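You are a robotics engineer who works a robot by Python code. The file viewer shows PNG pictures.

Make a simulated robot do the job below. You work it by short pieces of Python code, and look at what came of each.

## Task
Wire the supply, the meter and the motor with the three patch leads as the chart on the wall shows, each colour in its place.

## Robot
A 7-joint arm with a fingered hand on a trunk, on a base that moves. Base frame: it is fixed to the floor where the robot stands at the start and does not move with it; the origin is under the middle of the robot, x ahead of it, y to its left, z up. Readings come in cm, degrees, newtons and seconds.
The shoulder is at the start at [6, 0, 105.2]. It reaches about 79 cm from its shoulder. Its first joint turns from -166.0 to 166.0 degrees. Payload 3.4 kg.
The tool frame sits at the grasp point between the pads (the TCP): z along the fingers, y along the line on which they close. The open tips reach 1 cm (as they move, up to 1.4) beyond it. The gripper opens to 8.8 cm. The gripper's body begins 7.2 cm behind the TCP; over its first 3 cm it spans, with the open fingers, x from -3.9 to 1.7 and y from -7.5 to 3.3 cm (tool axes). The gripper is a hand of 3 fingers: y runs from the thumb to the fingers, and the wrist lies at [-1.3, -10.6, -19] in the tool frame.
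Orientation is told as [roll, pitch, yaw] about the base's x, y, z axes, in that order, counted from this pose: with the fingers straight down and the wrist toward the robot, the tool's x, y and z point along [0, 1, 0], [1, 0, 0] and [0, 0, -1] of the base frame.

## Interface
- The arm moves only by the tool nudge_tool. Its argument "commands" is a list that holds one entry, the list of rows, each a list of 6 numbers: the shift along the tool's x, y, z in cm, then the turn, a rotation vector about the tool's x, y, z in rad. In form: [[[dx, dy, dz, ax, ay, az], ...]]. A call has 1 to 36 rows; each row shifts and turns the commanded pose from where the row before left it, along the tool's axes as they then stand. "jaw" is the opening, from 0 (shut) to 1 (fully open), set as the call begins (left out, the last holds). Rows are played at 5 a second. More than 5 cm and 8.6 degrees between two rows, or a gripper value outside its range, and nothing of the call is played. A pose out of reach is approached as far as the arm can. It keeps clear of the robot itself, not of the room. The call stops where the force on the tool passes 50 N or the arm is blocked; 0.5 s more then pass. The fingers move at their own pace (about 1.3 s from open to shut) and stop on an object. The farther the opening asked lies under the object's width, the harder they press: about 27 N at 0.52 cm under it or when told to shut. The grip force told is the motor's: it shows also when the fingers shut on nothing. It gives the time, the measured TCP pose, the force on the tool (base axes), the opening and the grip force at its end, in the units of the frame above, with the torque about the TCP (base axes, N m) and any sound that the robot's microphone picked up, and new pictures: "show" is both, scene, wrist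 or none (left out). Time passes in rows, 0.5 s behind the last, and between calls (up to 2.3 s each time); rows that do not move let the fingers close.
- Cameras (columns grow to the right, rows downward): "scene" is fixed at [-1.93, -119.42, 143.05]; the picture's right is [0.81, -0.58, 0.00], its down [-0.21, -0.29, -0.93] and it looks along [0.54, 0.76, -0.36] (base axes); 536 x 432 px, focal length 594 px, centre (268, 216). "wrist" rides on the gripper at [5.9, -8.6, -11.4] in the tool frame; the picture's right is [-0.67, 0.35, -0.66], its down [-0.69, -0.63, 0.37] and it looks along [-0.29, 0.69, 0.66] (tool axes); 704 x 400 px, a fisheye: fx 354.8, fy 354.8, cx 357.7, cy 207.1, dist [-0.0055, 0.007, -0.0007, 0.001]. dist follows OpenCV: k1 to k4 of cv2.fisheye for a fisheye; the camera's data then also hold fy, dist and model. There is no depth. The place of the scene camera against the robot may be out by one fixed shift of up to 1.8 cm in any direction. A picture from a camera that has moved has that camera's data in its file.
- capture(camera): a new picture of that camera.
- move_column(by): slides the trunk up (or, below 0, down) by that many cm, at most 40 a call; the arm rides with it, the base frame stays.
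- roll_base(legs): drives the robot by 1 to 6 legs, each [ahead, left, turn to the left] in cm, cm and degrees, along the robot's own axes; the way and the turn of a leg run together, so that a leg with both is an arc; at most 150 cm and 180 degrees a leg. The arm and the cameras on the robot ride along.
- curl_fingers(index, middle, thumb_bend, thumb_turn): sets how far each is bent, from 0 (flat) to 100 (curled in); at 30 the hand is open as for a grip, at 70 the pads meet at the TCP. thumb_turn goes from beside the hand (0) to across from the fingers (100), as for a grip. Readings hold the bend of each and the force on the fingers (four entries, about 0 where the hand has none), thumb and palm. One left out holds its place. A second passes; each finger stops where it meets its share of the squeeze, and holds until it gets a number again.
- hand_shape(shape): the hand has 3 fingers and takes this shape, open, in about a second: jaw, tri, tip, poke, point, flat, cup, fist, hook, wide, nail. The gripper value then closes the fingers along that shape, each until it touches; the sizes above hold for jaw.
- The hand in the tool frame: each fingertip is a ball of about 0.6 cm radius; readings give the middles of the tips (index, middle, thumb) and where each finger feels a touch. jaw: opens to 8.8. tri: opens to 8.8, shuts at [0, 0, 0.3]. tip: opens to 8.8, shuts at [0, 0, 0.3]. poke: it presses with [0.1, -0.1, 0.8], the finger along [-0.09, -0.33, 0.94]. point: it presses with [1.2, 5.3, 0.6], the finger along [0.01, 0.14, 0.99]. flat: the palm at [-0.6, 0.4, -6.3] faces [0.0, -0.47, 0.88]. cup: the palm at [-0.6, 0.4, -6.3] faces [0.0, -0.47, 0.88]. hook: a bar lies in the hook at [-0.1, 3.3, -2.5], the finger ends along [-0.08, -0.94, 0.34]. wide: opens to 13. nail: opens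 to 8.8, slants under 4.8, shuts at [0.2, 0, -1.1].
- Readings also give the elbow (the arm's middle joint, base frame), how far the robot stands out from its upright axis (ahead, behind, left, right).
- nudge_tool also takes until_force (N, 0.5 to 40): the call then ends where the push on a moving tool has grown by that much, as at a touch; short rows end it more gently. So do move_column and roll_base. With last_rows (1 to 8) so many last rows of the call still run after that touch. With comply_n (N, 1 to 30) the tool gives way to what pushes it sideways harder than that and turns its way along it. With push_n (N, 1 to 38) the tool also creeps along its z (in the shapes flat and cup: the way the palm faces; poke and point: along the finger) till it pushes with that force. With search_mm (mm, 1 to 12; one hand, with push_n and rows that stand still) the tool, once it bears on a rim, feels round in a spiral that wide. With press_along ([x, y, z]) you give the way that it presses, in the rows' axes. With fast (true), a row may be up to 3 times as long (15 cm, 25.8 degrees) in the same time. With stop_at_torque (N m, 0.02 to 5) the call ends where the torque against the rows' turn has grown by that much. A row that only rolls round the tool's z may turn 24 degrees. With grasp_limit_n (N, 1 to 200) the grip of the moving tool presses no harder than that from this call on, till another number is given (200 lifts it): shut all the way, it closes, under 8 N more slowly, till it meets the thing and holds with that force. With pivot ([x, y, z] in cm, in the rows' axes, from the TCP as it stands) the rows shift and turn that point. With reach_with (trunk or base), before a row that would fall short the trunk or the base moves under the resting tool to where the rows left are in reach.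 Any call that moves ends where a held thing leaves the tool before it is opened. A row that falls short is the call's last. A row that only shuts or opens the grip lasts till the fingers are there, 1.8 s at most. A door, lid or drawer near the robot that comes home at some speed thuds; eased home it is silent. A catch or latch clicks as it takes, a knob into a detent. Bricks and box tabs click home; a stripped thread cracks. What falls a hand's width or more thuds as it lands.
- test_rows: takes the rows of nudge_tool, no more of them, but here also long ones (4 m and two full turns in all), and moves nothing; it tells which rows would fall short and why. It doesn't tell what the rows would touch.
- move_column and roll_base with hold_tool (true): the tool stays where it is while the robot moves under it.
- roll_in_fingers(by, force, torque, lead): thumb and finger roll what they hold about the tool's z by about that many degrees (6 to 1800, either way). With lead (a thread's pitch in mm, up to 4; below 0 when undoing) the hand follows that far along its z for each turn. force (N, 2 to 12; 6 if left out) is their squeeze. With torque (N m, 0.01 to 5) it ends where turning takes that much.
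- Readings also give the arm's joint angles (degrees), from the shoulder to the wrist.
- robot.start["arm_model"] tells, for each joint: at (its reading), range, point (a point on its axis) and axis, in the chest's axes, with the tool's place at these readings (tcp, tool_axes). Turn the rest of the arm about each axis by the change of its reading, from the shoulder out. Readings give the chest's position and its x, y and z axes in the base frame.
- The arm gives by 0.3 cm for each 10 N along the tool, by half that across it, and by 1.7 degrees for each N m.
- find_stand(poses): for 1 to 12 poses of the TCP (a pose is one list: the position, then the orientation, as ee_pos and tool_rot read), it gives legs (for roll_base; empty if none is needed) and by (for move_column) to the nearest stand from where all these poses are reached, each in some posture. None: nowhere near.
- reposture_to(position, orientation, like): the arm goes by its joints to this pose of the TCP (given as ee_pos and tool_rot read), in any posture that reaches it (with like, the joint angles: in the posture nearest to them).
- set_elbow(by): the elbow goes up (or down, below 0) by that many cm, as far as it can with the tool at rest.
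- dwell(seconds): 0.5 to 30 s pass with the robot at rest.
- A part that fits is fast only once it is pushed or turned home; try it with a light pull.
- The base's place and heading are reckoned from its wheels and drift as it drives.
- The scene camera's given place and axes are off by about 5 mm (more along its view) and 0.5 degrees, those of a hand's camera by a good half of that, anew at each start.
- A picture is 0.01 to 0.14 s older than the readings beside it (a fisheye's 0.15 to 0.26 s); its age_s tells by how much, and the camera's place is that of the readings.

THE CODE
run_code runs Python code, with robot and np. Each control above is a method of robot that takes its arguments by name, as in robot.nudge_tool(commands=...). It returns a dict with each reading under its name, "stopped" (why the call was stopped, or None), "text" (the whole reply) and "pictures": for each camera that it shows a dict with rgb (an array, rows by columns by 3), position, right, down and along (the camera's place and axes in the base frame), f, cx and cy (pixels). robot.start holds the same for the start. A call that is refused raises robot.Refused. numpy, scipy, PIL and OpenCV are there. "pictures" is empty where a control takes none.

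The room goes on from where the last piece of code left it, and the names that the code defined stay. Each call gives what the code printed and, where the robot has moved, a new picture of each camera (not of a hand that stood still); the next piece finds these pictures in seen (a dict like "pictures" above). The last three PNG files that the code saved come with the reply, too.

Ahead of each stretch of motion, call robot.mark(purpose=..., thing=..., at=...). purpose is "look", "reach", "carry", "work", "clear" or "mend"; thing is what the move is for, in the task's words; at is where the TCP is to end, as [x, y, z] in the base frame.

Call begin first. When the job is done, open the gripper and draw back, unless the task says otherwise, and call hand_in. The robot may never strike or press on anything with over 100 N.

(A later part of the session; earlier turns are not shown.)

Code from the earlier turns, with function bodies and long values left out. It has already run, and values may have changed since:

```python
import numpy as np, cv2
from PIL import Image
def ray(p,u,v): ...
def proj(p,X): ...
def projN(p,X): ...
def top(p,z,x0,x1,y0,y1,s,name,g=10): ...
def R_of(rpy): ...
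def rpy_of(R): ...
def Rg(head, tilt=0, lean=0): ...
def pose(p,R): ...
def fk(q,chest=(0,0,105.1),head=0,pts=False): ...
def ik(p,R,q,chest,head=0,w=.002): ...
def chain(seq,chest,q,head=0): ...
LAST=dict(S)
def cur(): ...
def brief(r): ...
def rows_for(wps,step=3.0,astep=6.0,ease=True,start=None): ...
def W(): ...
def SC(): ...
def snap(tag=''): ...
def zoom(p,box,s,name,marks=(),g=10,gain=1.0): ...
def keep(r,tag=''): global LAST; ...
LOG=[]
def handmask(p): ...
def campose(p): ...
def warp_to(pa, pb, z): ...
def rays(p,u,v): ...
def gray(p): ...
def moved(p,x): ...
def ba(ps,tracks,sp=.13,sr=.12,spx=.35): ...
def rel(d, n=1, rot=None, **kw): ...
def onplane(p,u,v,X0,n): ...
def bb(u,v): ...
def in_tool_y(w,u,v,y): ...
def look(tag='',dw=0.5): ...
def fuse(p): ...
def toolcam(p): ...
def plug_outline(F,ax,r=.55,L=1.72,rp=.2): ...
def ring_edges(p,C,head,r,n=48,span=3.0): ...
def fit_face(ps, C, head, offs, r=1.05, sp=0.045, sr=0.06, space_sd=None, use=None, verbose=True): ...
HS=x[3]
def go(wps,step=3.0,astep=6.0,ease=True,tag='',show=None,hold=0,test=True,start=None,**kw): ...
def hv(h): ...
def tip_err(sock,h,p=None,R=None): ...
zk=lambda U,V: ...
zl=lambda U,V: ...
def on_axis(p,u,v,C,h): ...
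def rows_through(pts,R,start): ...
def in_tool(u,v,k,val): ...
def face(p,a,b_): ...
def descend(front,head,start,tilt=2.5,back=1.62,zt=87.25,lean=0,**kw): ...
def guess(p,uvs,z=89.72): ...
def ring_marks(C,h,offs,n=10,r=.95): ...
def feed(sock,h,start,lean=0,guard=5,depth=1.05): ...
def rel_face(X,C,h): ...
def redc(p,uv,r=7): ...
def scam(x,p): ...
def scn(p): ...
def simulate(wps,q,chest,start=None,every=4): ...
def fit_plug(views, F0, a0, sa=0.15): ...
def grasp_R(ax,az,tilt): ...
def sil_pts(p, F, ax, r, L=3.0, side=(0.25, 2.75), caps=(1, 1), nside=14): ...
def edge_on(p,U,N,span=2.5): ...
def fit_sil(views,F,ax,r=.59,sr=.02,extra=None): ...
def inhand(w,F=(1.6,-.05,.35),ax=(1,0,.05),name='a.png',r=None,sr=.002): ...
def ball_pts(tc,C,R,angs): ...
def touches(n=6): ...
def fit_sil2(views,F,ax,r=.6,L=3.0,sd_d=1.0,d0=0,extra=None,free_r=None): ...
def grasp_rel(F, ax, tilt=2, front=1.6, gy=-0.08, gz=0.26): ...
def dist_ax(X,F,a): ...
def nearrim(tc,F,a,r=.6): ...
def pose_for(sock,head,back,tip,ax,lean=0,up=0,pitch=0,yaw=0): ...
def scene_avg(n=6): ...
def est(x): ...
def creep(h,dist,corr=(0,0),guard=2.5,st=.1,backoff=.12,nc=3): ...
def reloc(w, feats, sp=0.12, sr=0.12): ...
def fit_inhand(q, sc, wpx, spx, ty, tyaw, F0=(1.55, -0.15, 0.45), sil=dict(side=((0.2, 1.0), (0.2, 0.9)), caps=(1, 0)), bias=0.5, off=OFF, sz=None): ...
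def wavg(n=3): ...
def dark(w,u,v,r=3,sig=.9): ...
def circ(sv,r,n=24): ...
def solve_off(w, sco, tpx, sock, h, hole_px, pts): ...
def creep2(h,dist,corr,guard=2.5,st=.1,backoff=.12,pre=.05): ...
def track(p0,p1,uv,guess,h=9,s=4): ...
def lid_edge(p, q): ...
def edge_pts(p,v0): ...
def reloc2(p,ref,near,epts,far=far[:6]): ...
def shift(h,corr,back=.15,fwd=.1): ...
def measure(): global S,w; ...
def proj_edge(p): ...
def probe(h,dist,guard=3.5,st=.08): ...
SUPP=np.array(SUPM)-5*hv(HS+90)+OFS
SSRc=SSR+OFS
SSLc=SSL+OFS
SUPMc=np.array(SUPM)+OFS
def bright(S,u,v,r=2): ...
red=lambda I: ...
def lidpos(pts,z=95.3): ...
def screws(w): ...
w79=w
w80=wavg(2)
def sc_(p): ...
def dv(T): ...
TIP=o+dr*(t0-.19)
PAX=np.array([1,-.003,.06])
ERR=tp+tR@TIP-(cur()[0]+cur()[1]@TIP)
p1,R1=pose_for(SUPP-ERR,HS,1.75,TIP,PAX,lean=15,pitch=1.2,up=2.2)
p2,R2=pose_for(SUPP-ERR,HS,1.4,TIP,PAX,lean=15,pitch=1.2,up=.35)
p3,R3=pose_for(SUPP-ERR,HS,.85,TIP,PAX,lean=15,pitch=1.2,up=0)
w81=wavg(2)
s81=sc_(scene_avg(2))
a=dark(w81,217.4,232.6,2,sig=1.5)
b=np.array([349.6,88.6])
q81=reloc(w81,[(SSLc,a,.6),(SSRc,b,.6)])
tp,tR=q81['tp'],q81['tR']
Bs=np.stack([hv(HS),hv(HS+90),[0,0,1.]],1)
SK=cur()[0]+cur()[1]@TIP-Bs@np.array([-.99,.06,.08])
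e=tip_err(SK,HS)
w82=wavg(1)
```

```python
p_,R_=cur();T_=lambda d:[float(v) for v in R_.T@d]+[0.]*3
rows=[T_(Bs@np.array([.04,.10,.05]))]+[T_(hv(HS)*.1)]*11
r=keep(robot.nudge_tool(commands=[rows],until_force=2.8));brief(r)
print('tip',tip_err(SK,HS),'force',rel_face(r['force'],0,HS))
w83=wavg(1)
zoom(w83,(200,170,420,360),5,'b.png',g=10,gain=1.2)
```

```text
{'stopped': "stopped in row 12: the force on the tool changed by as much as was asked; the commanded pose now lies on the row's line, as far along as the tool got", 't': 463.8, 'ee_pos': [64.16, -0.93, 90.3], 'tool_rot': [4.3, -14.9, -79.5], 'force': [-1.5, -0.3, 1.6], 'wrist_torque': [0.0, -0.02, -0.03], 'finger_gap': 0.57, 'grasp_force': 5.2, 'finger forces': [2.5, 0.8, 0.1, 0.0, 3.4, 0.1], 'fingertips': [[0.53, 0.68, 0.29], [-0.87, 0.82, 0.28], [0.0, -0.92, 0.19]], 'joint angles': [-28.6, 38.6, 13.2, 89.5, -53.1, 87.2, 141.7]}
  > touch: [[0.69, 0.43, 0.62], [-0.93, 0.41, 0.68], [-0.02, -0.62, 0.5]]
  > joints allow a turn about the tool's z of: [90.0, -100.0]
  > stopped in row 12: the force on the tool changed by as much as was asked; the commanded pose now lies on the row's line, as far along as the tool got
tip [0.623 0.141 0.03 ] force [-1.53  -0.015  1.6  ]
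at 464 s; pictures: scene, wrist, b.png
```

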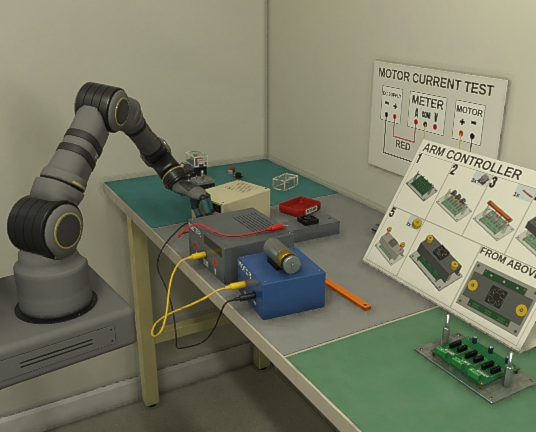

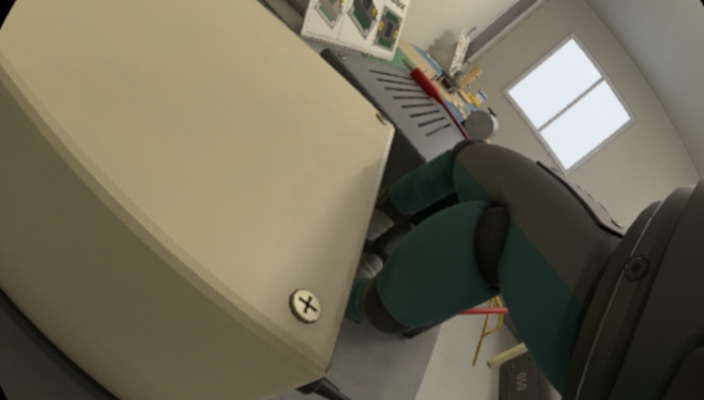

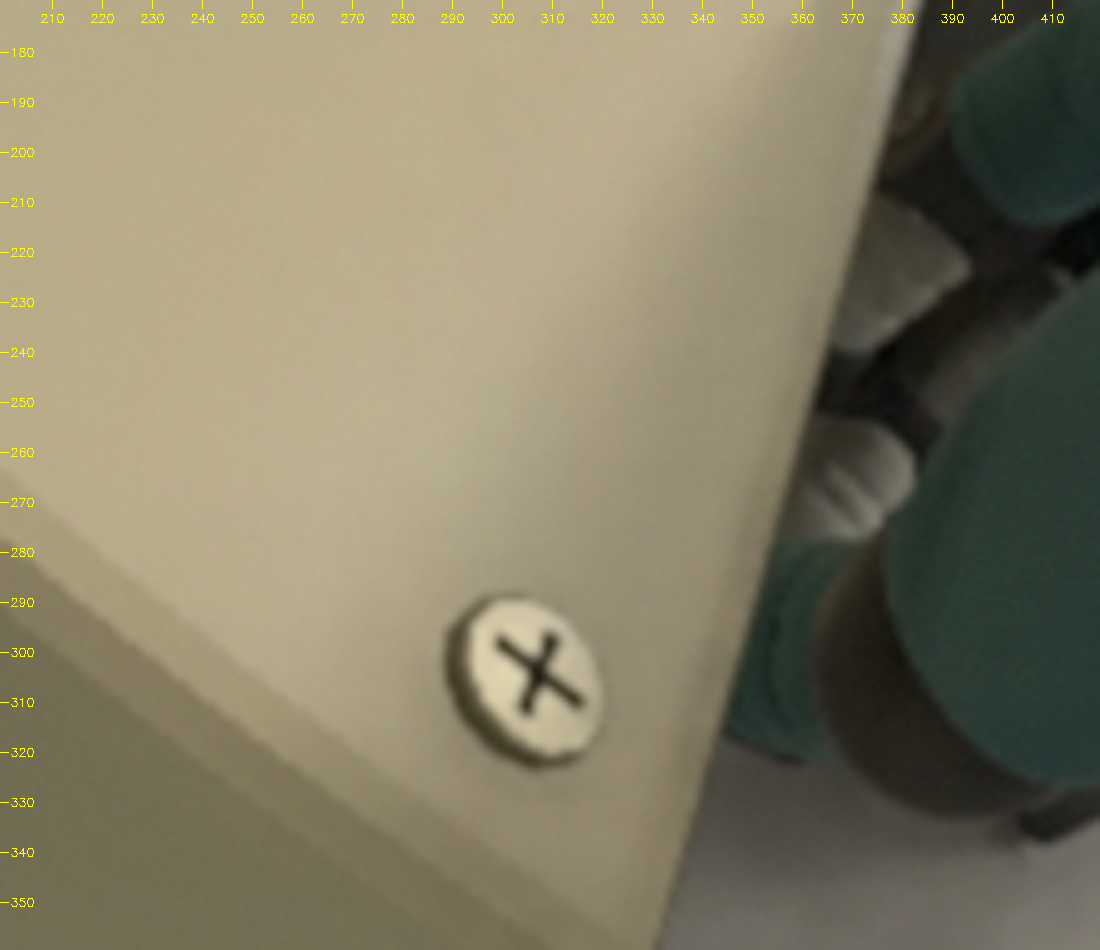

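```python
r=keep(robot.dwell(seconds=.6));print('mean force (in,left,up)',rel_face(r['mean force'],0,HS),r['finger forces'],r.get('touch'),r['fingertips'],r['finger_gap'],r['wrist_torque'],'tip',tip_err(SK,HS))
s83=sc_(seen['scene'])
zoom(s81,(160,190,240,260),7,'a.png');zoom(s83,(160,190,240,260),7,'b.png')
ims=[Image.fromarray(w_['rgb'][270:380,400:540]).resize((560,440),Image.BICUBIC) for w_ in (w81,w82,w83)]
o_=Image.new('RGB',(1680,440));[o_.paste(im_,(560*i,0)) for i,im_ in enumerate(ims)];o_.save('c.png')
```

```text
mean force (in,left,up) [-1.531  0.566  1.48 ] [2.6, 0.9, 0.1, 0.1, 3.4, 0.0] [[0.63, 0.47, 0.57], [-0.93, 0.48, 0.61], [0.06, -0.59, 0.52]] [[0.53, 0.68, 0.29], [-0.87, 0.82, 0.28], [0.0, -0.92, 0.19]] 0.57 [-0.02, 0.01, 0.03] tip [0.614 0.143 0.02 ]
at 464 s; pictures: scene, wrist, a.png, b.png, c.png
```

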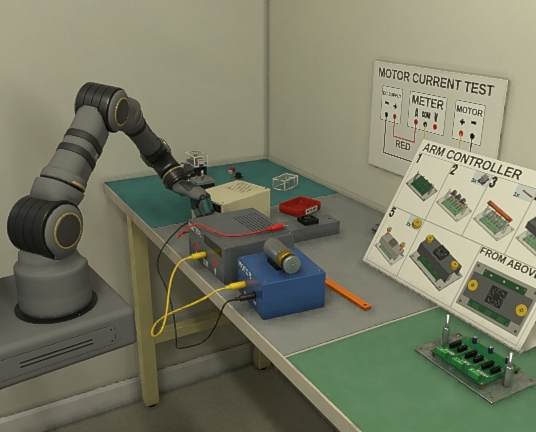

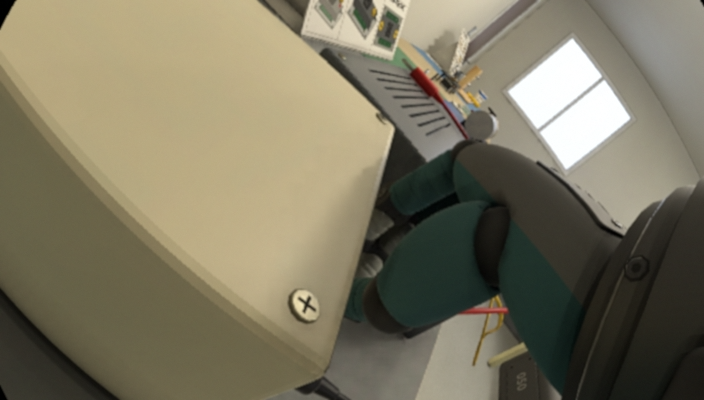

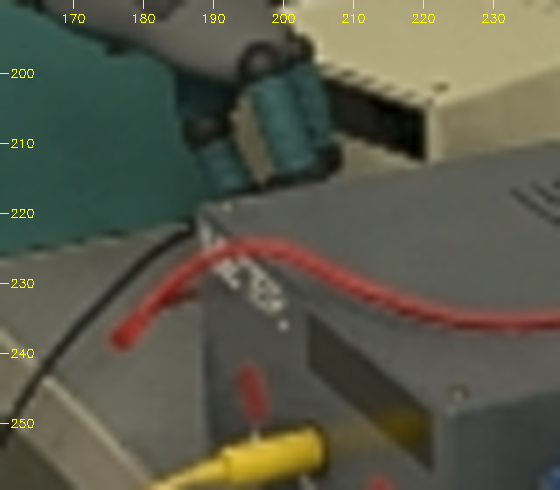

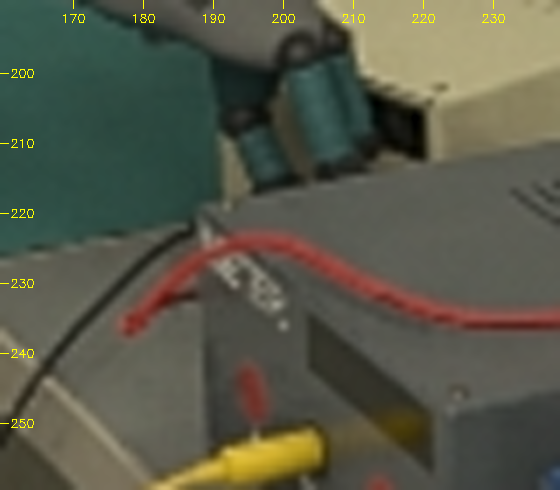

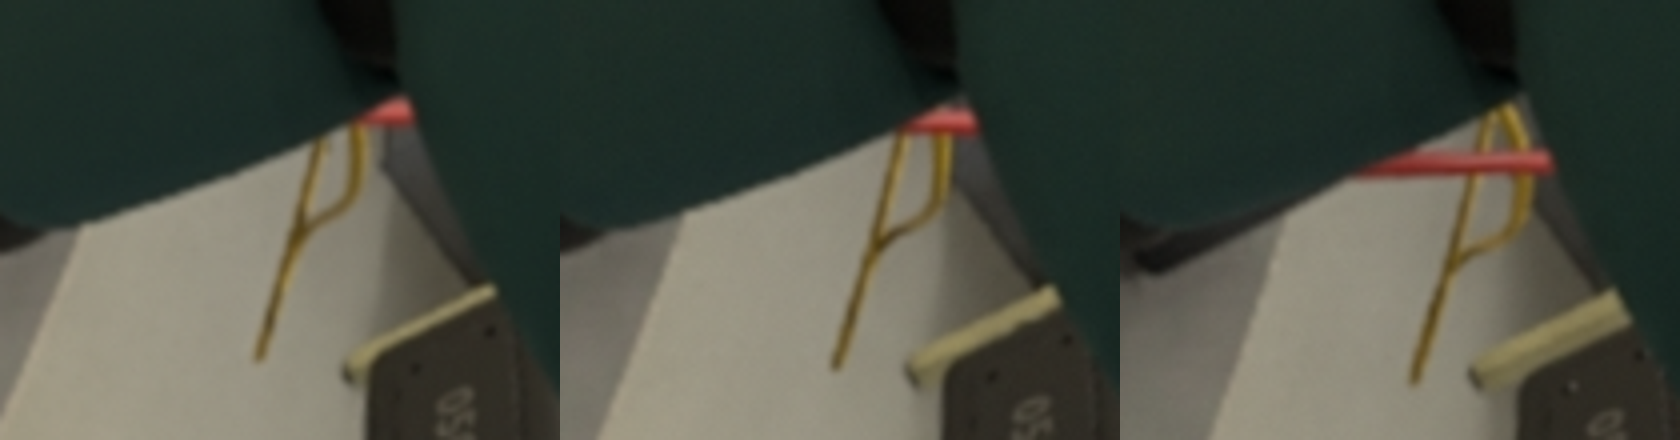

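```python
for l in LOG:
    p=np.array(l['ee_pos'])
    if l['t']<335 and p[2]<91.2 and p[2]>89 and (abs(p[0]-64)<4 and abs(p[1]-4)<3 or abs(p[0]-52.5)<2.5 and p[1]<-12):
        print(l['t'],l['ee_pos'],l['tool_rot'],'F',l.get('mean force',l['force']),'m' if 'mean force' in l else '',l['finger_gap'],l['grasp_force'],'snap' if 'snap' in l['text'] else '',(l['stopped'] or '')[:18])
```

```text
21.3 [61.41, 3.51, 90.27] [7.9, 0.1, -80.5] F [0.2, 0.4, 0.2]  0.45 27.1  
21.8 [61.42, 3.51, 90.28] [8.0, 0.1, -80.5] F [-0.03, 0.03, -0.25] m 0.45 27.1  
24.8 [62.65, 3.67, 90.24] [8.0, 0.1, -80.5] F [-2.2, -0.1, 0.5]  0.44 26.7  stopped in row 11:
27.3 [63.93, 3.66, 90.72] [8.2, -0.1, -80.8] F [-0.5, -1.5, 1.4]  0.0 16.1  stopped in row 10:
27.8 [63.9, 3.67, 90.74] [8.2, -0.1, -80.8] F [-0.29, -1.98, 1.32] m 0.0 5.2  
30.3 [62.97, 3.78, 89.89] [5.8, 0.0, -79.1] F [0.1, 0.3, -0.1]  2.39 0.1  
30.9 [62.98, 3.77, 89.89] [5.8, 0.0, -79.1] F [0.4, -0.15, -0.14] m 2.39 0.0  
32.5 [62.93, 3.66, 89.86] [5.8, 0.0, -79.2] F [0.09, -0.78, 0.27] m 0.23 26.9  
33.0 [62.92, 3.67, 89.86] [5.8, 0.0, -79.2] F [-0.46, -2.35, 0.46] m 0.21 27.7  
34.7 [63.33, 3.6, 89.84] [5.5, 0.1, -79.5] F [-8.95, -3.64, 2.15] m 0.21 26.7  
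36.3 [63.72, 3.63, 89.92] [5.3, 0.0, -79.6] F [-13.09, -3.0, 1.31] m 0.25 27.3 snap 
37.4 [63.76, 3.68, 89.97] [5.9, 0.1, -79.3] F [-0.92, -1.21, 0.27] m 0.25 26.5  
38.1 [63.68, 3.68, 89.9] [5.9, 0.1, -79.1] F [2.89, 0.43, 0.31] m 0.25 27.4  
39.6 [63.51, 3.65, 89.88] [5.8, 0.1, -79.2] F [1.37, 0.1, 0.5] m 3.08 0.1  
81.7 [50.27, -36.5, 90.24] [1.6, 0.1, -103.0] F [-2.1, 0.1, -0.8]  0.81 11.9  stopped in row 20:
82.5 [50.23, -36.49, 90.24] [1.6, 0.1, -103.0] F [-2.38, 0.45, 0.21] m 0.73 12.2  
89.6 [50.39, -36.55, 90.28] [1.6, 0.1, -102.8] F [-0.14, 0.06, 0.16] m 0.0 12.0  
237.9 [50.71, -37.24, 90.01] [1.0, 0.9, -139.0] F [1.1, -0.3, -0.8]  0.0 8.9  
238.5 [50.59, -37.26, 90.01] [1.0, 0.8, -139.1] F [-0.18, 0.26, -0.29] m 0.0 7.6  
241.4 [51.18, -37.39, 89.97] [0.6, 0.4, -139.5] F [-4.9, 0.0, 0.6]  0.0 10.9  stopped in row 11:
241.9 [51.18, -37.39, 89.97] [0.6, 0.4, -139.5] F [-4.93, -0.37, 0.18] m 0.0 11.1  
242.9 [50.65, -37.01, 89.8] [0.8, 0.6, -139.2] F [-0.6, -0.2, 1.2]  3.52 0.1  
245.4 [51.31, -36.73, 89.95] [4.1, 0.3, -102.8] F [0.4, 0.2, -0.2]  3.33 0.0  
245.9 [51.31, -36.73, 89.95] [4.1, 0.3, -102.8] F [0.23, -0.34, 0.03] m 3.33 0.0  
247.9 [51.32, -36.7, 89.96] [4.1, 0.3, -102.7] F [0.15, -0.36, 0.17] m 0.61 25.2  
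250.0 [52.24, -37.08, 89.99] [3.8, 0.2, -102.9] F [-10.0, 3.1, 2.6]  0.53 25.1 snap 
250.7 [52.4, -36.97, 89.97] [3.7, 0.2, -103.0] F [-14.66, 3.46, 1.34] m 0.58 25.4  
251.8 [52.2, -36.9, 89.97] [4.2, 0.1, -102.7] F [0.72, -1.51, 2.96] m 0.65 25.3  
253.5 [51.95, -36.86, 89.9] [4.0, 0.3, -102.8] F [0.72, -0.67, 1.22] m 3.01 0.0  
277.9 [50.7, -31.73, 90.35] [4.2, 0.2, -101.9] F [-0.4, -0.7, -0.6]  0.67 11.6  
278.7 [50.71, -31.72, 90.35] [4.2, 0.2, -101.9] F [0.33, 0.07, -0.08] m 0.67 12.1  
283.7 [51.77, -31.85, 89.97] [4.2, 0.2, -101.9] F [0.4, 1.3, -0.1]  0.71 11.9  
284.2 [51.81, -32.03, 89.91] [4.2, 0.2, -101.9] F [-0.06, 0.56, 0.13] m 0.71 11.9  
287.3 [53.32, -32.43, 90.15] [4.1, 0.0, -102.0] F [-9.5, 3.0, 2.1]  0.56 22.1 snap 
287.8 [53.31, -32.43, 90.17] [4.1, 0.0, -102.0] F [-10.22, 2.78, 2.51] m 0.5 22.1  
289.1 [53.15, -32.31, 90.06] [4.3, 0.2, -101.9] F [0.99, -0.75, 2.41] m 0.45 22.1  
289.8 [53.0, -32.15, 90.06] [4.4, 0.1, -101.7] F [4.42, -1.67, 2.19] m 0.45 21.8  
314.2 [51.38, -15.09, 90.23] [2.7, -0.1, -98.1] F [-0.1, 0.5, -0.4]  0.69 11.8  
315.0 [51.38, -15.09, 90.24] [2.8, -0.1, -98.1] F [-0.16, -0.16, -0.62] m 0.69 12.2  
318.0 [52.07, -15.03, 90.3] [3.0, -0.1, -98.0] F [-0.1, -0.3, 0.4]  0.69 11.9  
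318.5 [52.02, -15.07, 90.09] [2.8, -0.1, -98.0] F [-0.08, 0.22, -0.33] m 0.69 12.3  
320.9 [52.08, -15.02, 89.93] [2.8, -0.1, -98.0] F [-1.0, -0.1, -0.3]  0.68 12.4  
321.4 [52.08, -15.0, 89.92] [2.8, -0.1, -98.0] F [-0.26, -0.07, -0.06] m 0.68 12.2  
322.1 [52.03, -15.15, 89.89] [2.8, -0.1, -98.0] F [0.0, -0.1, -0.9]  0.6 12.0  
322.6 [52.05, -15.16, 89.87] [2.8, -0.1, -98.0] F [-0.1, -0.03, -0.21] m 0.6 12.0  
324.5 [52.14, -15.29, 90.07] [2.9, -0.1, -98.0] F [-0.3, 0.1, -0.4]  0.6 11.5  
325.1 [52.11, -15.27, 90.07] [2.8, -0.1, -98.1] F [-0.05, 0.38, 0.18] m 0.6 11.9  
325.8 [52.1, -15.1, 89.99] [2.8, -0.1, -98.0] F [-0.5, 0.5, 1.1]  0.6 12.5  
326.3 [52.11, -15.11, 90.0] [2.8, -0.1, -98.1] F [-0.29, 0.09, -0.03] m 0.6 11.9  
328.8 [52.59, -15.18, 89.98] [2.8, -0.1, -98.1] F [-0.9, 0.2, 0.1]  0.63 12.5  stopped in row 10:
329.6 [52.58, -15.17, 89.97] [2.8, -0.1, -98.1] F [-0.67, -1.12, 0.28] m 0.63 12.2  
332.6 [54.02, -15.4, 90.01] [2.5, -0.4, -98.2] F [-13.7, 0.2, 2.4]  0.49 22.1 snap 
333.1 [54.04, -15.4, 90.01] [2.5, -0.4, -98.2] F [-14.25, -0.47, 2.19] m 0.49 21.8  
334.7 [53.7, -15.28, 90.09] [2.9, -0.2, -97.9] F [6.28, -0.46, 0.99] m 0.51 21.9
at 464 s; pictures: none, as the robot has not moved
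```

```python
r=rel(Bs@np.array([.65,-.02,-.03]),4,until_force=6)
print('tip',tip_err(SK,HS),'force',rel_face(r['force'],0,HS))
w84=wavg(1)
zoom(w84,(300,150,560,390),4,'b.png',g=20,gain=1.3)
```

```text
{'stopped': None, 't': 465.6, 'ee_pos': [64.55, -0.89, 90.3], 'tool_rot': [4.3, -15.0, -79.5], 'force': [-5.3, 0.0, 4.5], 'wrist_torque': [0.05, 0.02, -0.06], 'finger_gap': 0.53, 'grasp_force': 5.0, 'finger forces': [2.9, 0.8, 0.0, 0.0, 3.8, 0.0], 'fingertips': [[0.53, 0.68, 0.29], [-0.9, 0.64, 0.32], [0.03, -0.69, 0.27]], 'joint angles': [-28.6, 39.6, 13.0, 87.7, -53.2, 87.6, 140.9]}
  > touch: [[0.7, 0.31, 0.58], [-1.0, 0.32, 0.74], [0.03, -0.39, 0.54]]
  > joints allow a turn about the tool's z of: [90.0, -100.0]
tip [1.014 0.107 0.03 ] force [-5.207  0.989  4.5  ]
at 466 s; pictures: scene, wrist, b.png
```

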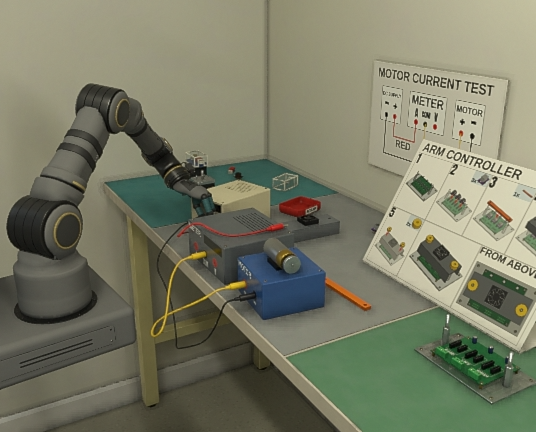

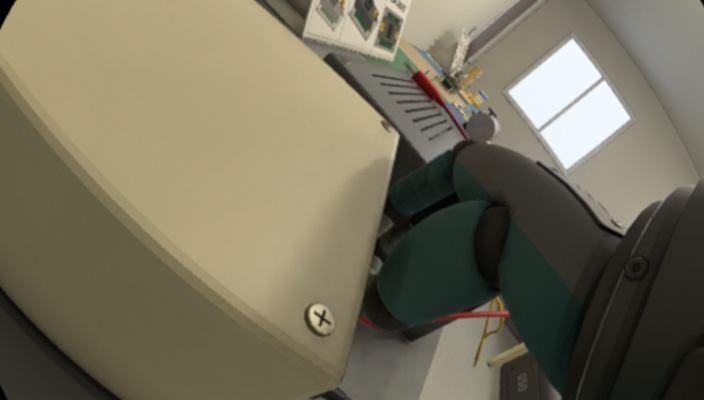

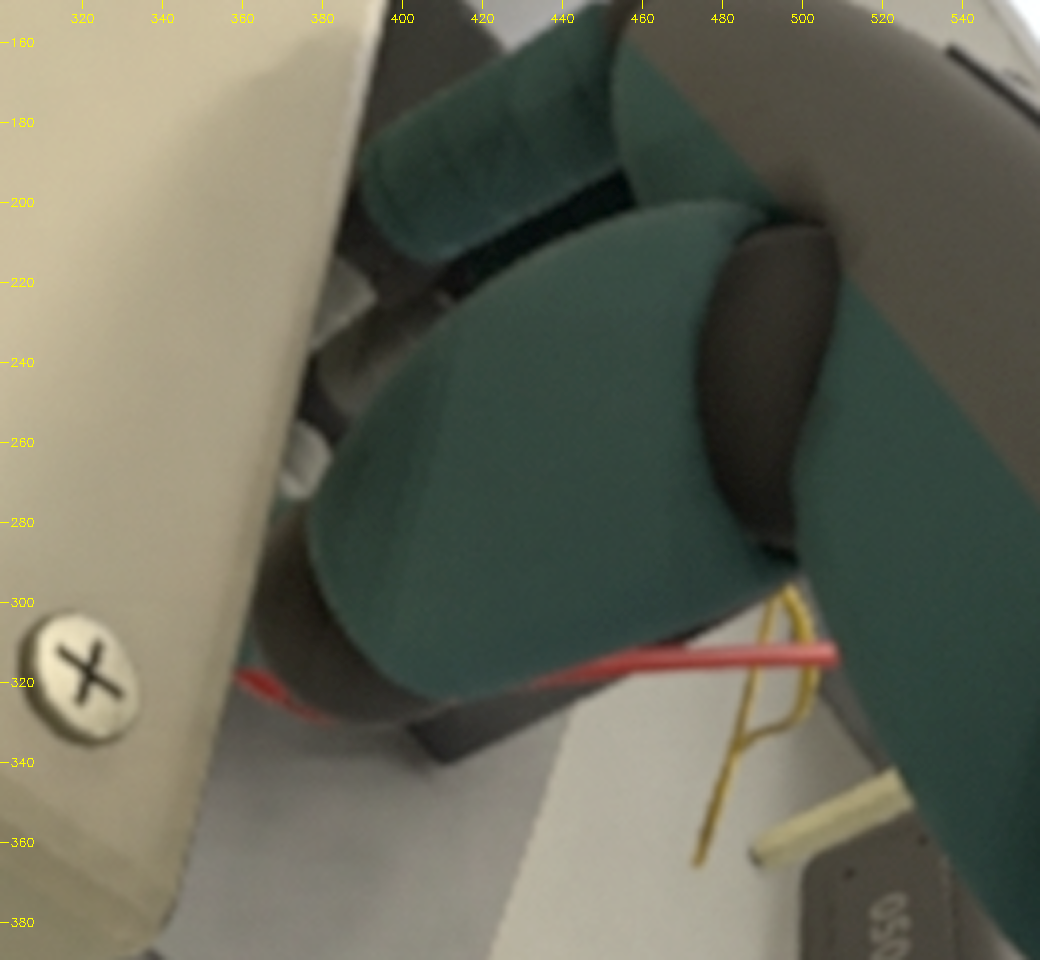

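```python
a=dark(w84,322.3,317.5,2,sig=1.5);print(a,proj(w84,SSLc),proj(w84,SSRc))
zoom(w84,(340,295,410,345),14,'a.png',g=5,gain=1.4)
q84=reloc(w84,[(SSLc,a,.6),(SSRc,np.array([388.0,124.5]),1.)])
for px in ((360,318.5),(367,322),(378,328.5)):
    o,d=ray(q84,*px);o=rel_face(o,SUPP,HS);d=rel_face(d,0,HS)
    print(px,[(o+d*(l-o[1])/d[1]).round(2) for l in (0,-.2,-.4)])
print('tcp',rel_face(q84['tp'],SUPP,HS),rel_face(cur()[0],SK,HS),SK-SUPP)
```

```text
[322.1 318.2] [325.81  311.982] [388.409 124.973]
shift [-0.006 -0.172 -0.023] turn [ 0.05   0.007 -0.02 ] res [ 0.092 -0.194 -0.262  0.648]
(360, 318.5) [array([-4.5 ,  0.  , -0.86]), array([-4.63, -0.2 , -1.05]), array([-4.77, -0.4 , -1.25])]
(367, 322) [array([-4.88,  0.  , -0.77]), array([-5.02, -0.2 , -0.96]), array([-5.16, -0.4 , -1.15])]
(378, 328.5) [array([-5.54,  0.  , -0.68]), array([-5.7 , -0.2 , -0.87]), array([-5.85, -0.4 , -1.05])]
tcp [-2.059 -0.17   0.508] [-2.161 -0.119  0.393] [0.09  0.185 0.16 ]
at 466 s; pictures: a.png
```

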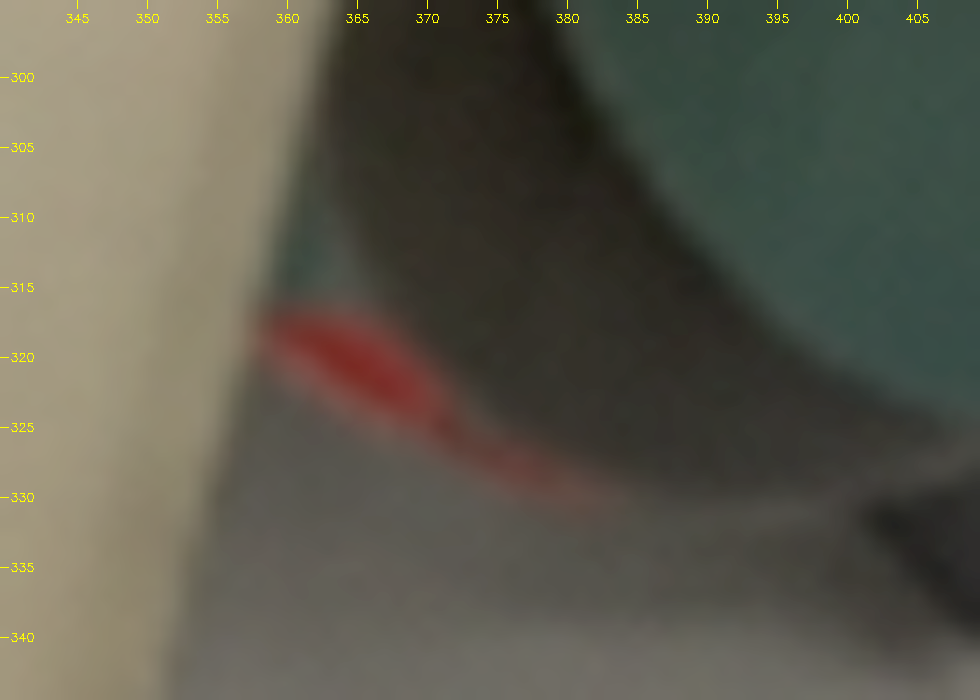

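```python
Rr=Rg(HS,11,17);pr=SK+Bs@np.array([-2.6,-.27,-.10])
robot.mark(purpose='work',thing='regrip the red plug in supply + to press it home',at=[float(v) for v in pr])
r=keep(robot.nudge_tool(commands=[[[0.]*6]],jaw=.24));print(r['force'],r['finger forces'],r['finger_gap'],rel_face(cur()[0],SK,HS))
r=go([(pr,Rr)],step=.2,astep=2,ease=False,hold=1,until_force=4)
print('tcp',rel_face(cur()[0],SK,HS),LAST.get('touch'))
w85=wavg(2)
zoom(w85,(220,170,440,360),5,'b.png',g=10,gain=1.3)
```

```text
[-0.6, 0.0, -0.1] [0.0, 0.1, 0.0, 0.1, 0.0, 0.0] 2.1 [-2.132 -0.022  0.373]
{'stopped': None, 't': 468.8, 'ee_pos': [64.42, -1.19, 89.73], 'tool_rot': [11.3, -17.1, -79.4], 'force': [-1.0, -0.7, 0.2], 'wrist_torque': [-0.03, 0.01, -0.01], 'finger_gap': 2.1, 'grasp_force': 0.0, 'finger forces': [0.0, 0.0, 0.0, 0.0, 0.0, 0.0], 'fingertips': [[0.54, 1.54, 0.28], [-0.86, 1.69, 0.44], [-0.05, -1.86, 0.29]], 'joint angles': [-30.9, 37.1, 11.6, 95.2, -57.8, 83.1, 149.8]}
  > joints allow a turn about the tool's z of: [100.0, -360.0]
tcp [-2.344 -0.389 -0.177] None
at 469 s; pictures: scene, wrist, b.png
```

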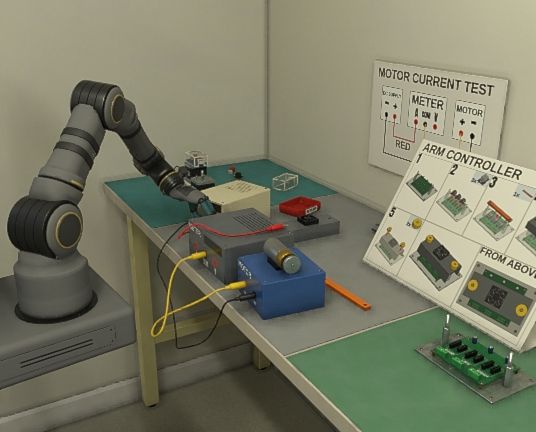

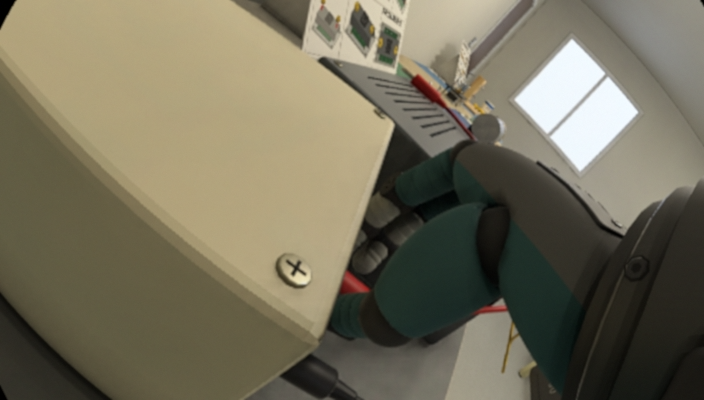

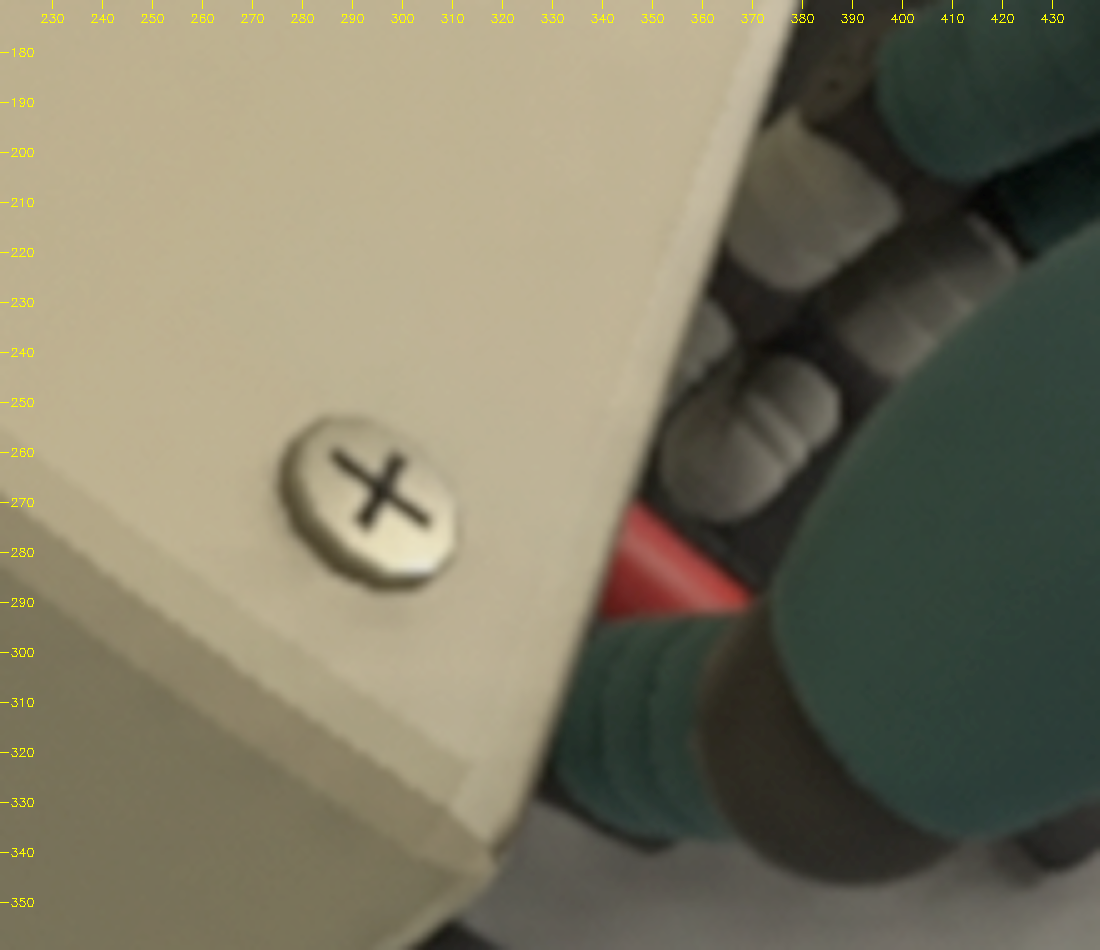

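```python
a=dark(w85,295.8,267.5,2,sig=1.5)
q85=reloc(w85,[(SSLc,a,.6),(SSRc,np.array([381.0,113.0]),1.)]);print('tcp',rel_face(q85['tp'],SUPP,HS))
zoom(w79,(300,120,480,280),6,'a.png',gain=1.6)
tc=toolcam(w81)
for nm,px,ys in (('pip front',(374,200),(2.6,3.2,3.8)),('pip top',(388,184),(3.2,3.8)),('green front',(396,186),(3.4,4)),('green top',(447,153),(3.4,4.2)),('knuckle',(460,142),(3.4,4.2)),('dip front',(341,230),(1.5,2)),('tip front',(326,250),(.9,))):
    o,d=ray(tc,*px)
    for y in ys:
        X=o+d*(y-o[1])/d[1];print(nm,X.round(2),rel_face(q85['tp']+q85['tR']@X,SUPP,HS).round(2))
for px in ((347,269.5),(370,289)):
    o,d=ray(q85,*px);o=rel_face(o,SUPP,HS);d=rel_face(d,0,HS);print(px,[(o+d*(l-o[1])/d[1]).round(2) for l in (-.3,-.5)])
```

```text
shift [ 0.229 -0.173 -0.005] turn [ 0.067  0.033 -0.031] res [ 0.068 -0.256 -0.608  0.586]
tcp [-2.005 -0.435 -0.061]
pip front [ 1.18  2.6  -1.96] [-1.23 -2.29  2.76]
pip front [ 0.93  3.2  -1.44] [-1.38 -3.03  2.4 ]
pip front [ 0.68  3.8  -0.92] [-1.53 -3.77  2.04]
pip top [ 1.27  3.2  -2.65] [-1.28 -2.66  3.6 ]
pip top [ 1.04  3.8  -2.2 ] [-1.42 -3.38  3.31]
green front [ 0.93  3.4  -2.75] [-1.64 -2.84  3.69]
green front [ 0.68  4.   -2.31] [-1.8  -3.56  3.4 ]
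green top [ 1.1  3.4 -5.7] [-2.05 -1.99  6.49]
green top [ 0.78  4.2  -5.31] [-2.29 -2.88  6.3 ]
knuckle [ 1.23  3.4  -6.44] [-2.06 -1.77  7.21]
knuckle [ 0.92  4.2  -6.1 ] [-2.3  -2.65  7.06]
dip front [ 1.15  1.5  -0.29] [-0.94 -1.72  0.86]
dip front [0.91 2.   0.27] [-1.06 -2.38  0.44]
tip front [0.87 0.9  0.75] [-1.01 -1.46 -0.33]
(347, 269.5) [array([-2.02, -0.3 ,  0.36]), array([-2.08, -0.5 ,  0.2 ])]
(370, 289) [array([-3.4 , -0.3 ,  0.21]), array([-3.48, -0.5 ,  0.05])]
at 469 s; pictures: a.png
```

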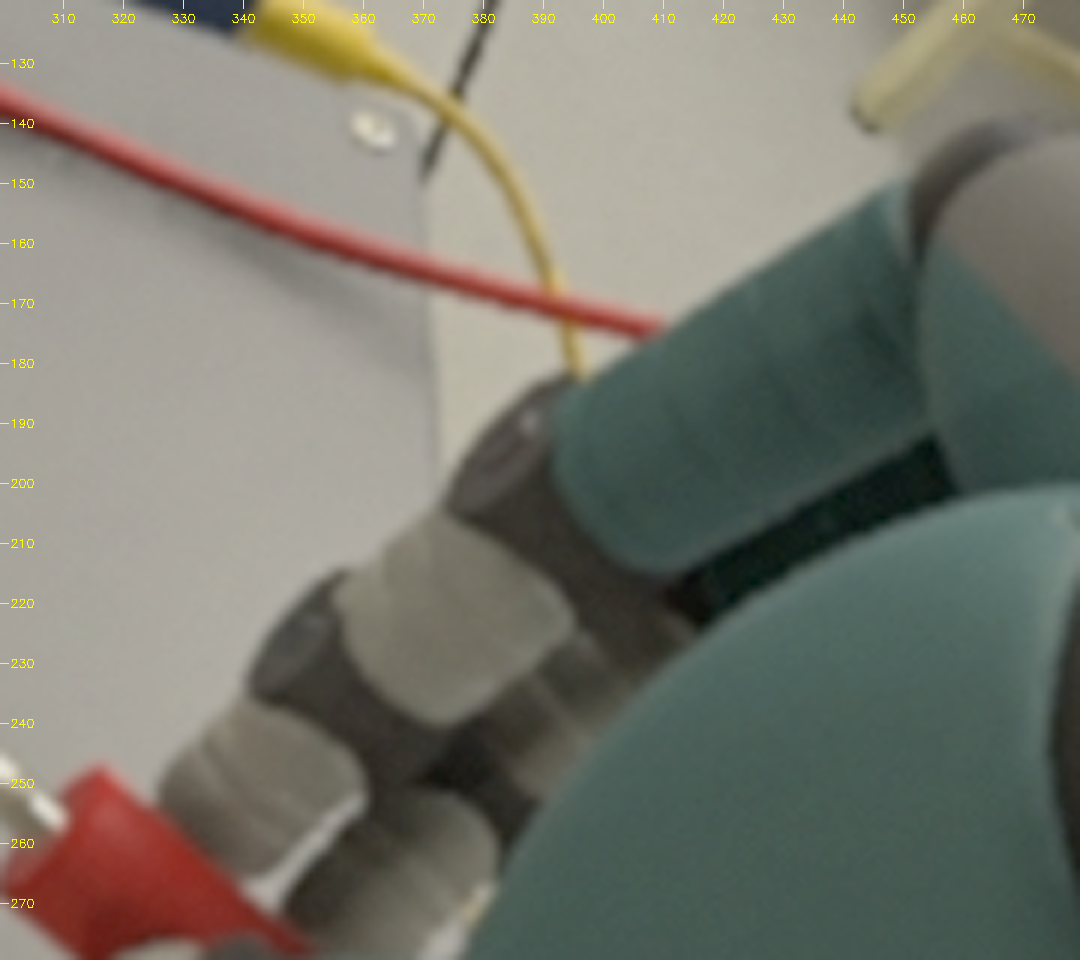

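```python
r=keep(robot.nudge_tool(commands=[[[0.]*6]*3],jaw=0,grasp_limit_n=22));brief(r)
print('force',rel_face(r.get('mean force',r['force']),0,HS),'tcp',rel_face(cur()[0],SK,HS))
```

```text
{'stopped': None, 't': 470.4, 'ee_pos': [64.41, -1.2, 89.68], 'tool_rot': [11.1, -17.0, -79.3], 'force': [-0.5, -0.4, 0.8], 'wrist_torque': [0.03, -0.01, 0.0], 'finger_gap': 0.48, 'grasp_force': 22.3, 'finger forces': [13.1, 7.7, 0.0, 0.0, 20.5, 0.0], 'fingertips': [[0.4, 0.53, 0.27], [-0.84, 0.58, 0.29], [-0.01, -1.21, 0.27]], 'joint angles': [-30.8, 37.1, 11.7, 95.2, -57.7, 83.1, 149.8]}
  > mean force: [-0.03, -0.26, 0.26]
  > touch: [[0.38, 0.26, 0.34], [-0.89, 0.22, 0.3], [-0.01, -0.98, 0.3]]
  > joints allow a turn about the tool's z of: [100.0, -360.0]
force [-0.078 -0.25   0.26 ] tcp [-2.356 -0.397 -0.227]
at 470 s; pictures: scene, wrist
```

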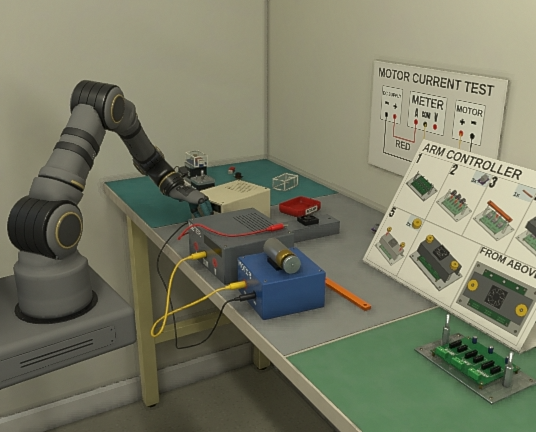

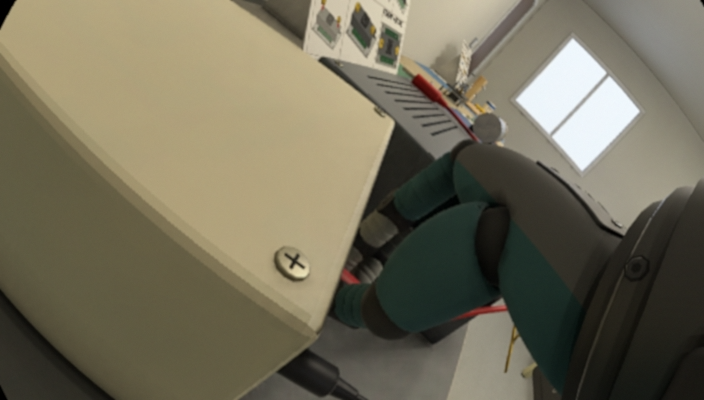

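```python
robot.mark(purpose='work',thing='press the red plug home in supply +',at=[float(v) for v in cur()[0]+hv(HS)*1.1+[0,0,.2]])
p0_,R0_=cur();Rn=Rg(HS,8,17)
pts=[(p0_+Bs@np.array([.2,0,.2]),Rn)]
rows=rows_for(pts,step=.15,astep=1.6,ease=False)+[[float(v) for v in np.r_[Rn.T@hv(HS)*.15,0,0,0]]]*10
r=keep(robot.nudge_tool(commands=[rows],until_force=16));brief(r)
print('force',rel_face(r['force'],0,HS),'moved',rel_face(cur()[0],p0_,HS))
```

```text
{'stopped': None, 't': 473.1, 'ee_pos': [65.68, -1.04, 89.88], 'tool_rot': [7.8, -17.1, -79.4], 'force': [-9.6, -4.8, -0.7], 'wrist_torque': [0.0, -0.04, 0.03], 'finger_gap': 0.44, 'grasp_force': 21.9, 'finger forces': [14.4, 8.8, 0.0, 0.0, 21.7, 0.0], 'fingertips': [[0.4, 0.53, 0.27], [-1.0, 0.65, 0.37], [-0.3, -1.22, 0.24]], 'joint angles': [-30.2, 40.7, 11.3, 88.2, -56.3, 86.0, 144.1]}
  > touch: [[0.4, 0.28, 0.3], [-0.98, 0.28, 0.24], [-0.18, -0.91, 0.22]]
  > joints allow a turn about the tool's z of: [80.0, -110.0]
  > heard: snap
force [-10.327  -2.925  -0.7  ] moved [ 1.278 -0.08   0.2  ]
at 473 s; pictures: scene, wrist
```

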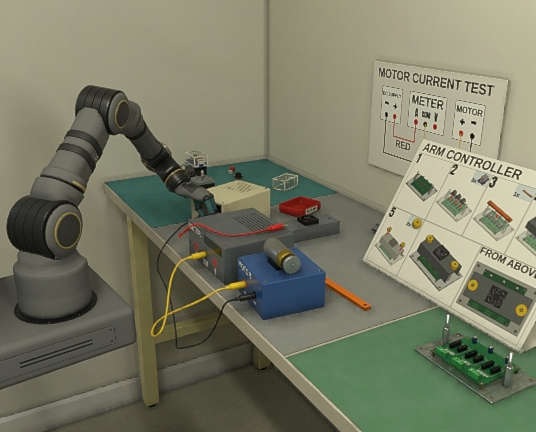

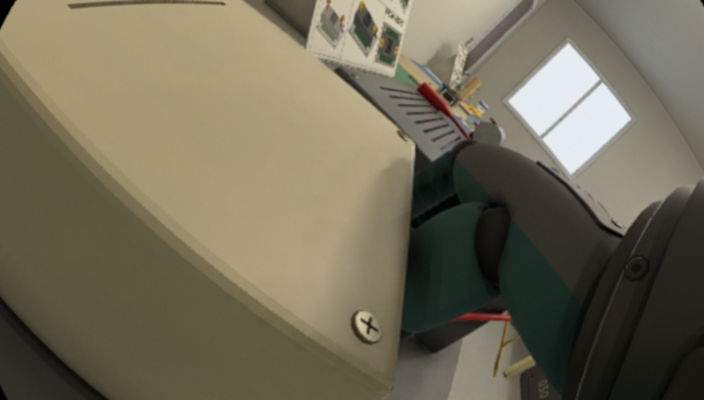

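```python
robot.mark(purpose='work',thing='light pull on the red plug in supply +',at=[float(v) for v in cur()[0]-hv(HS)*.4])
p0_=cur()[0]
r=rel(-hv(HS)*.85+hv(HS+90)*-.03,5,hold=2)
print('force',rel_face(r.get('mean force',r['force']),0,HS),'moved',rel_face(cur()[0],p0_,HS))
```

```text
{'stopped': None, 't': 474.6, 'ee_pos': [65.38, -1.02, 89.96], 'tool_rot': [8.2, -17.0, -79.3], 'force': [4.5, 0.3, 1.1], 'wrist_torque': [-0.01, 0.02, 0.04], 'finger_gap': 0.38, 'grasp_force': 21.9, 'finger forces': [12.7, 8.5, 0.0, 0.0, 21.0, 0.0], 'fingertips': [[0.52, 0.61, 0.5], [-0.98, 0.6, 0.32], [0.09, -1.28, 0.23]], 'joint angles': [-30.3, 39.6, 11.4, 89.8, -56.3, 85.5, 144.9]}
  > mean force: [2.72, 0.17, 0.39]
  > touch: [[0.48, 0.22, 0.35], [-0.98, 0.33, 0.35], [0.07, -0.98, 0.34]]
  > joints allow a turn about the tool's z of: [90.0, -110.0]
force [ 2.704 -0.34   0.39 ] moved [-0.291  0.076  0.08 ]
at 475 s; pictures: scene, wrist
```

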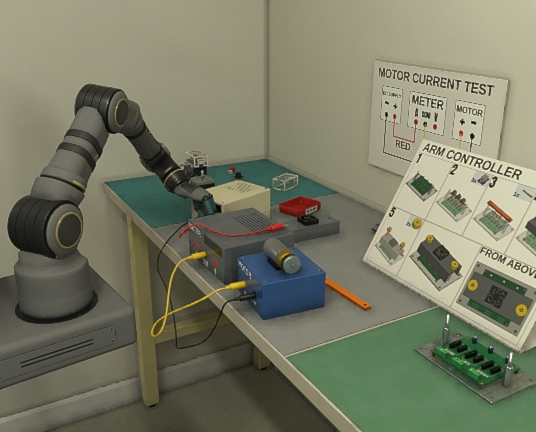

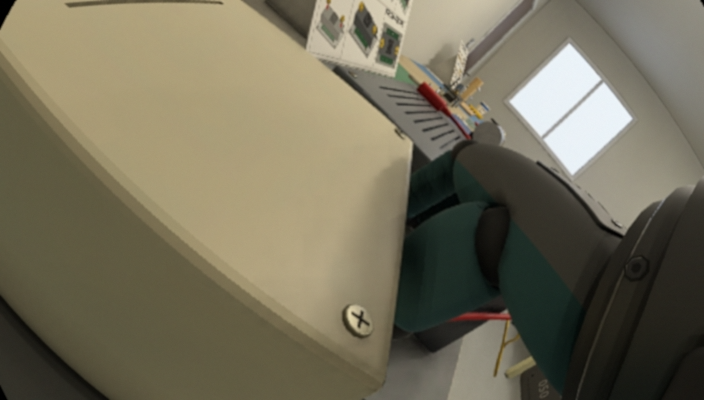

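```python
p0_,R0_=cur()
robot.mark(purpose='clear',thing='red plug in supply +',at=[float(v) for v in p0_+Bs@np.array([-1.4,.3,8.3])])
r=keep(robot.nudge_tool(commands=[[[0.]*6]],jaw=.24));print(r['force'],r['finger forces'])
p0_,R0_=cur()
FB=np.array([70.5,-23.4,95.35]);HB=-3
hb=FB-hv(HB)*1.5+[0,0,4.4]
wps=[(p0_+Bs@np.array([-.3,.55,1.8]),None),(p0_+Bs@np.array([-1.0,.6,5.5]),Rg(HS,7,15)),(p0_+Bs@np.array([-1.2,-.6,9.0]),Rg(8,6,11)),((66.3,-11,100.6),Rg(2,4,4)),(hb,Rg(HB,2.3,0))]
robot.mark(purpose='reach',thing='red lead, second plug',at=[float(v) for v in FB-hv(HB)*1.5+[0,0,.4]])
r=go(wps,step=1.9,astep=5,hold=1)
w86=wavg(2);s86=sc_(scene_avg(4))
zoom(w86,(0,0,704,400),2,'a.png',g=50)
zoom(s86,(150,160,320,290),6,'c.png')
```

```text
[0.4, -0.4, -0.6] [0.0, 0.0, 0.1, 0.0, 0.0, 0.0]
{'stopped': None, 't': 480.4, 'ee_pos': [68.97, -23.51, 99.97], 'tool_rot': [2.3, 0.0, -92.9], 'force': [0.5, -0.3, 0.8], 'wrist_torque': [-0.01, 0.01, 0.03], 'finger_gap': 1.96, 'grasp_force': 0.1, 'finger forces': [0.0, 0.0, 0.1, 0.1, 0.0, 0.1], 'fingertips': [[0.44, 1.71, 0.38], [-1.04, 1.66, 0.4], [0.04, -1.82, 0.29]], 'joint angles': [-2.0, 24.3, 1.2, 84.7, -38.5, 76.8, 107.9]}
  > joints allow a turn about the tool's z of: [50.0, -70.0]
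at 480 s; pictures: scene, wrist, a.png, c.png
```

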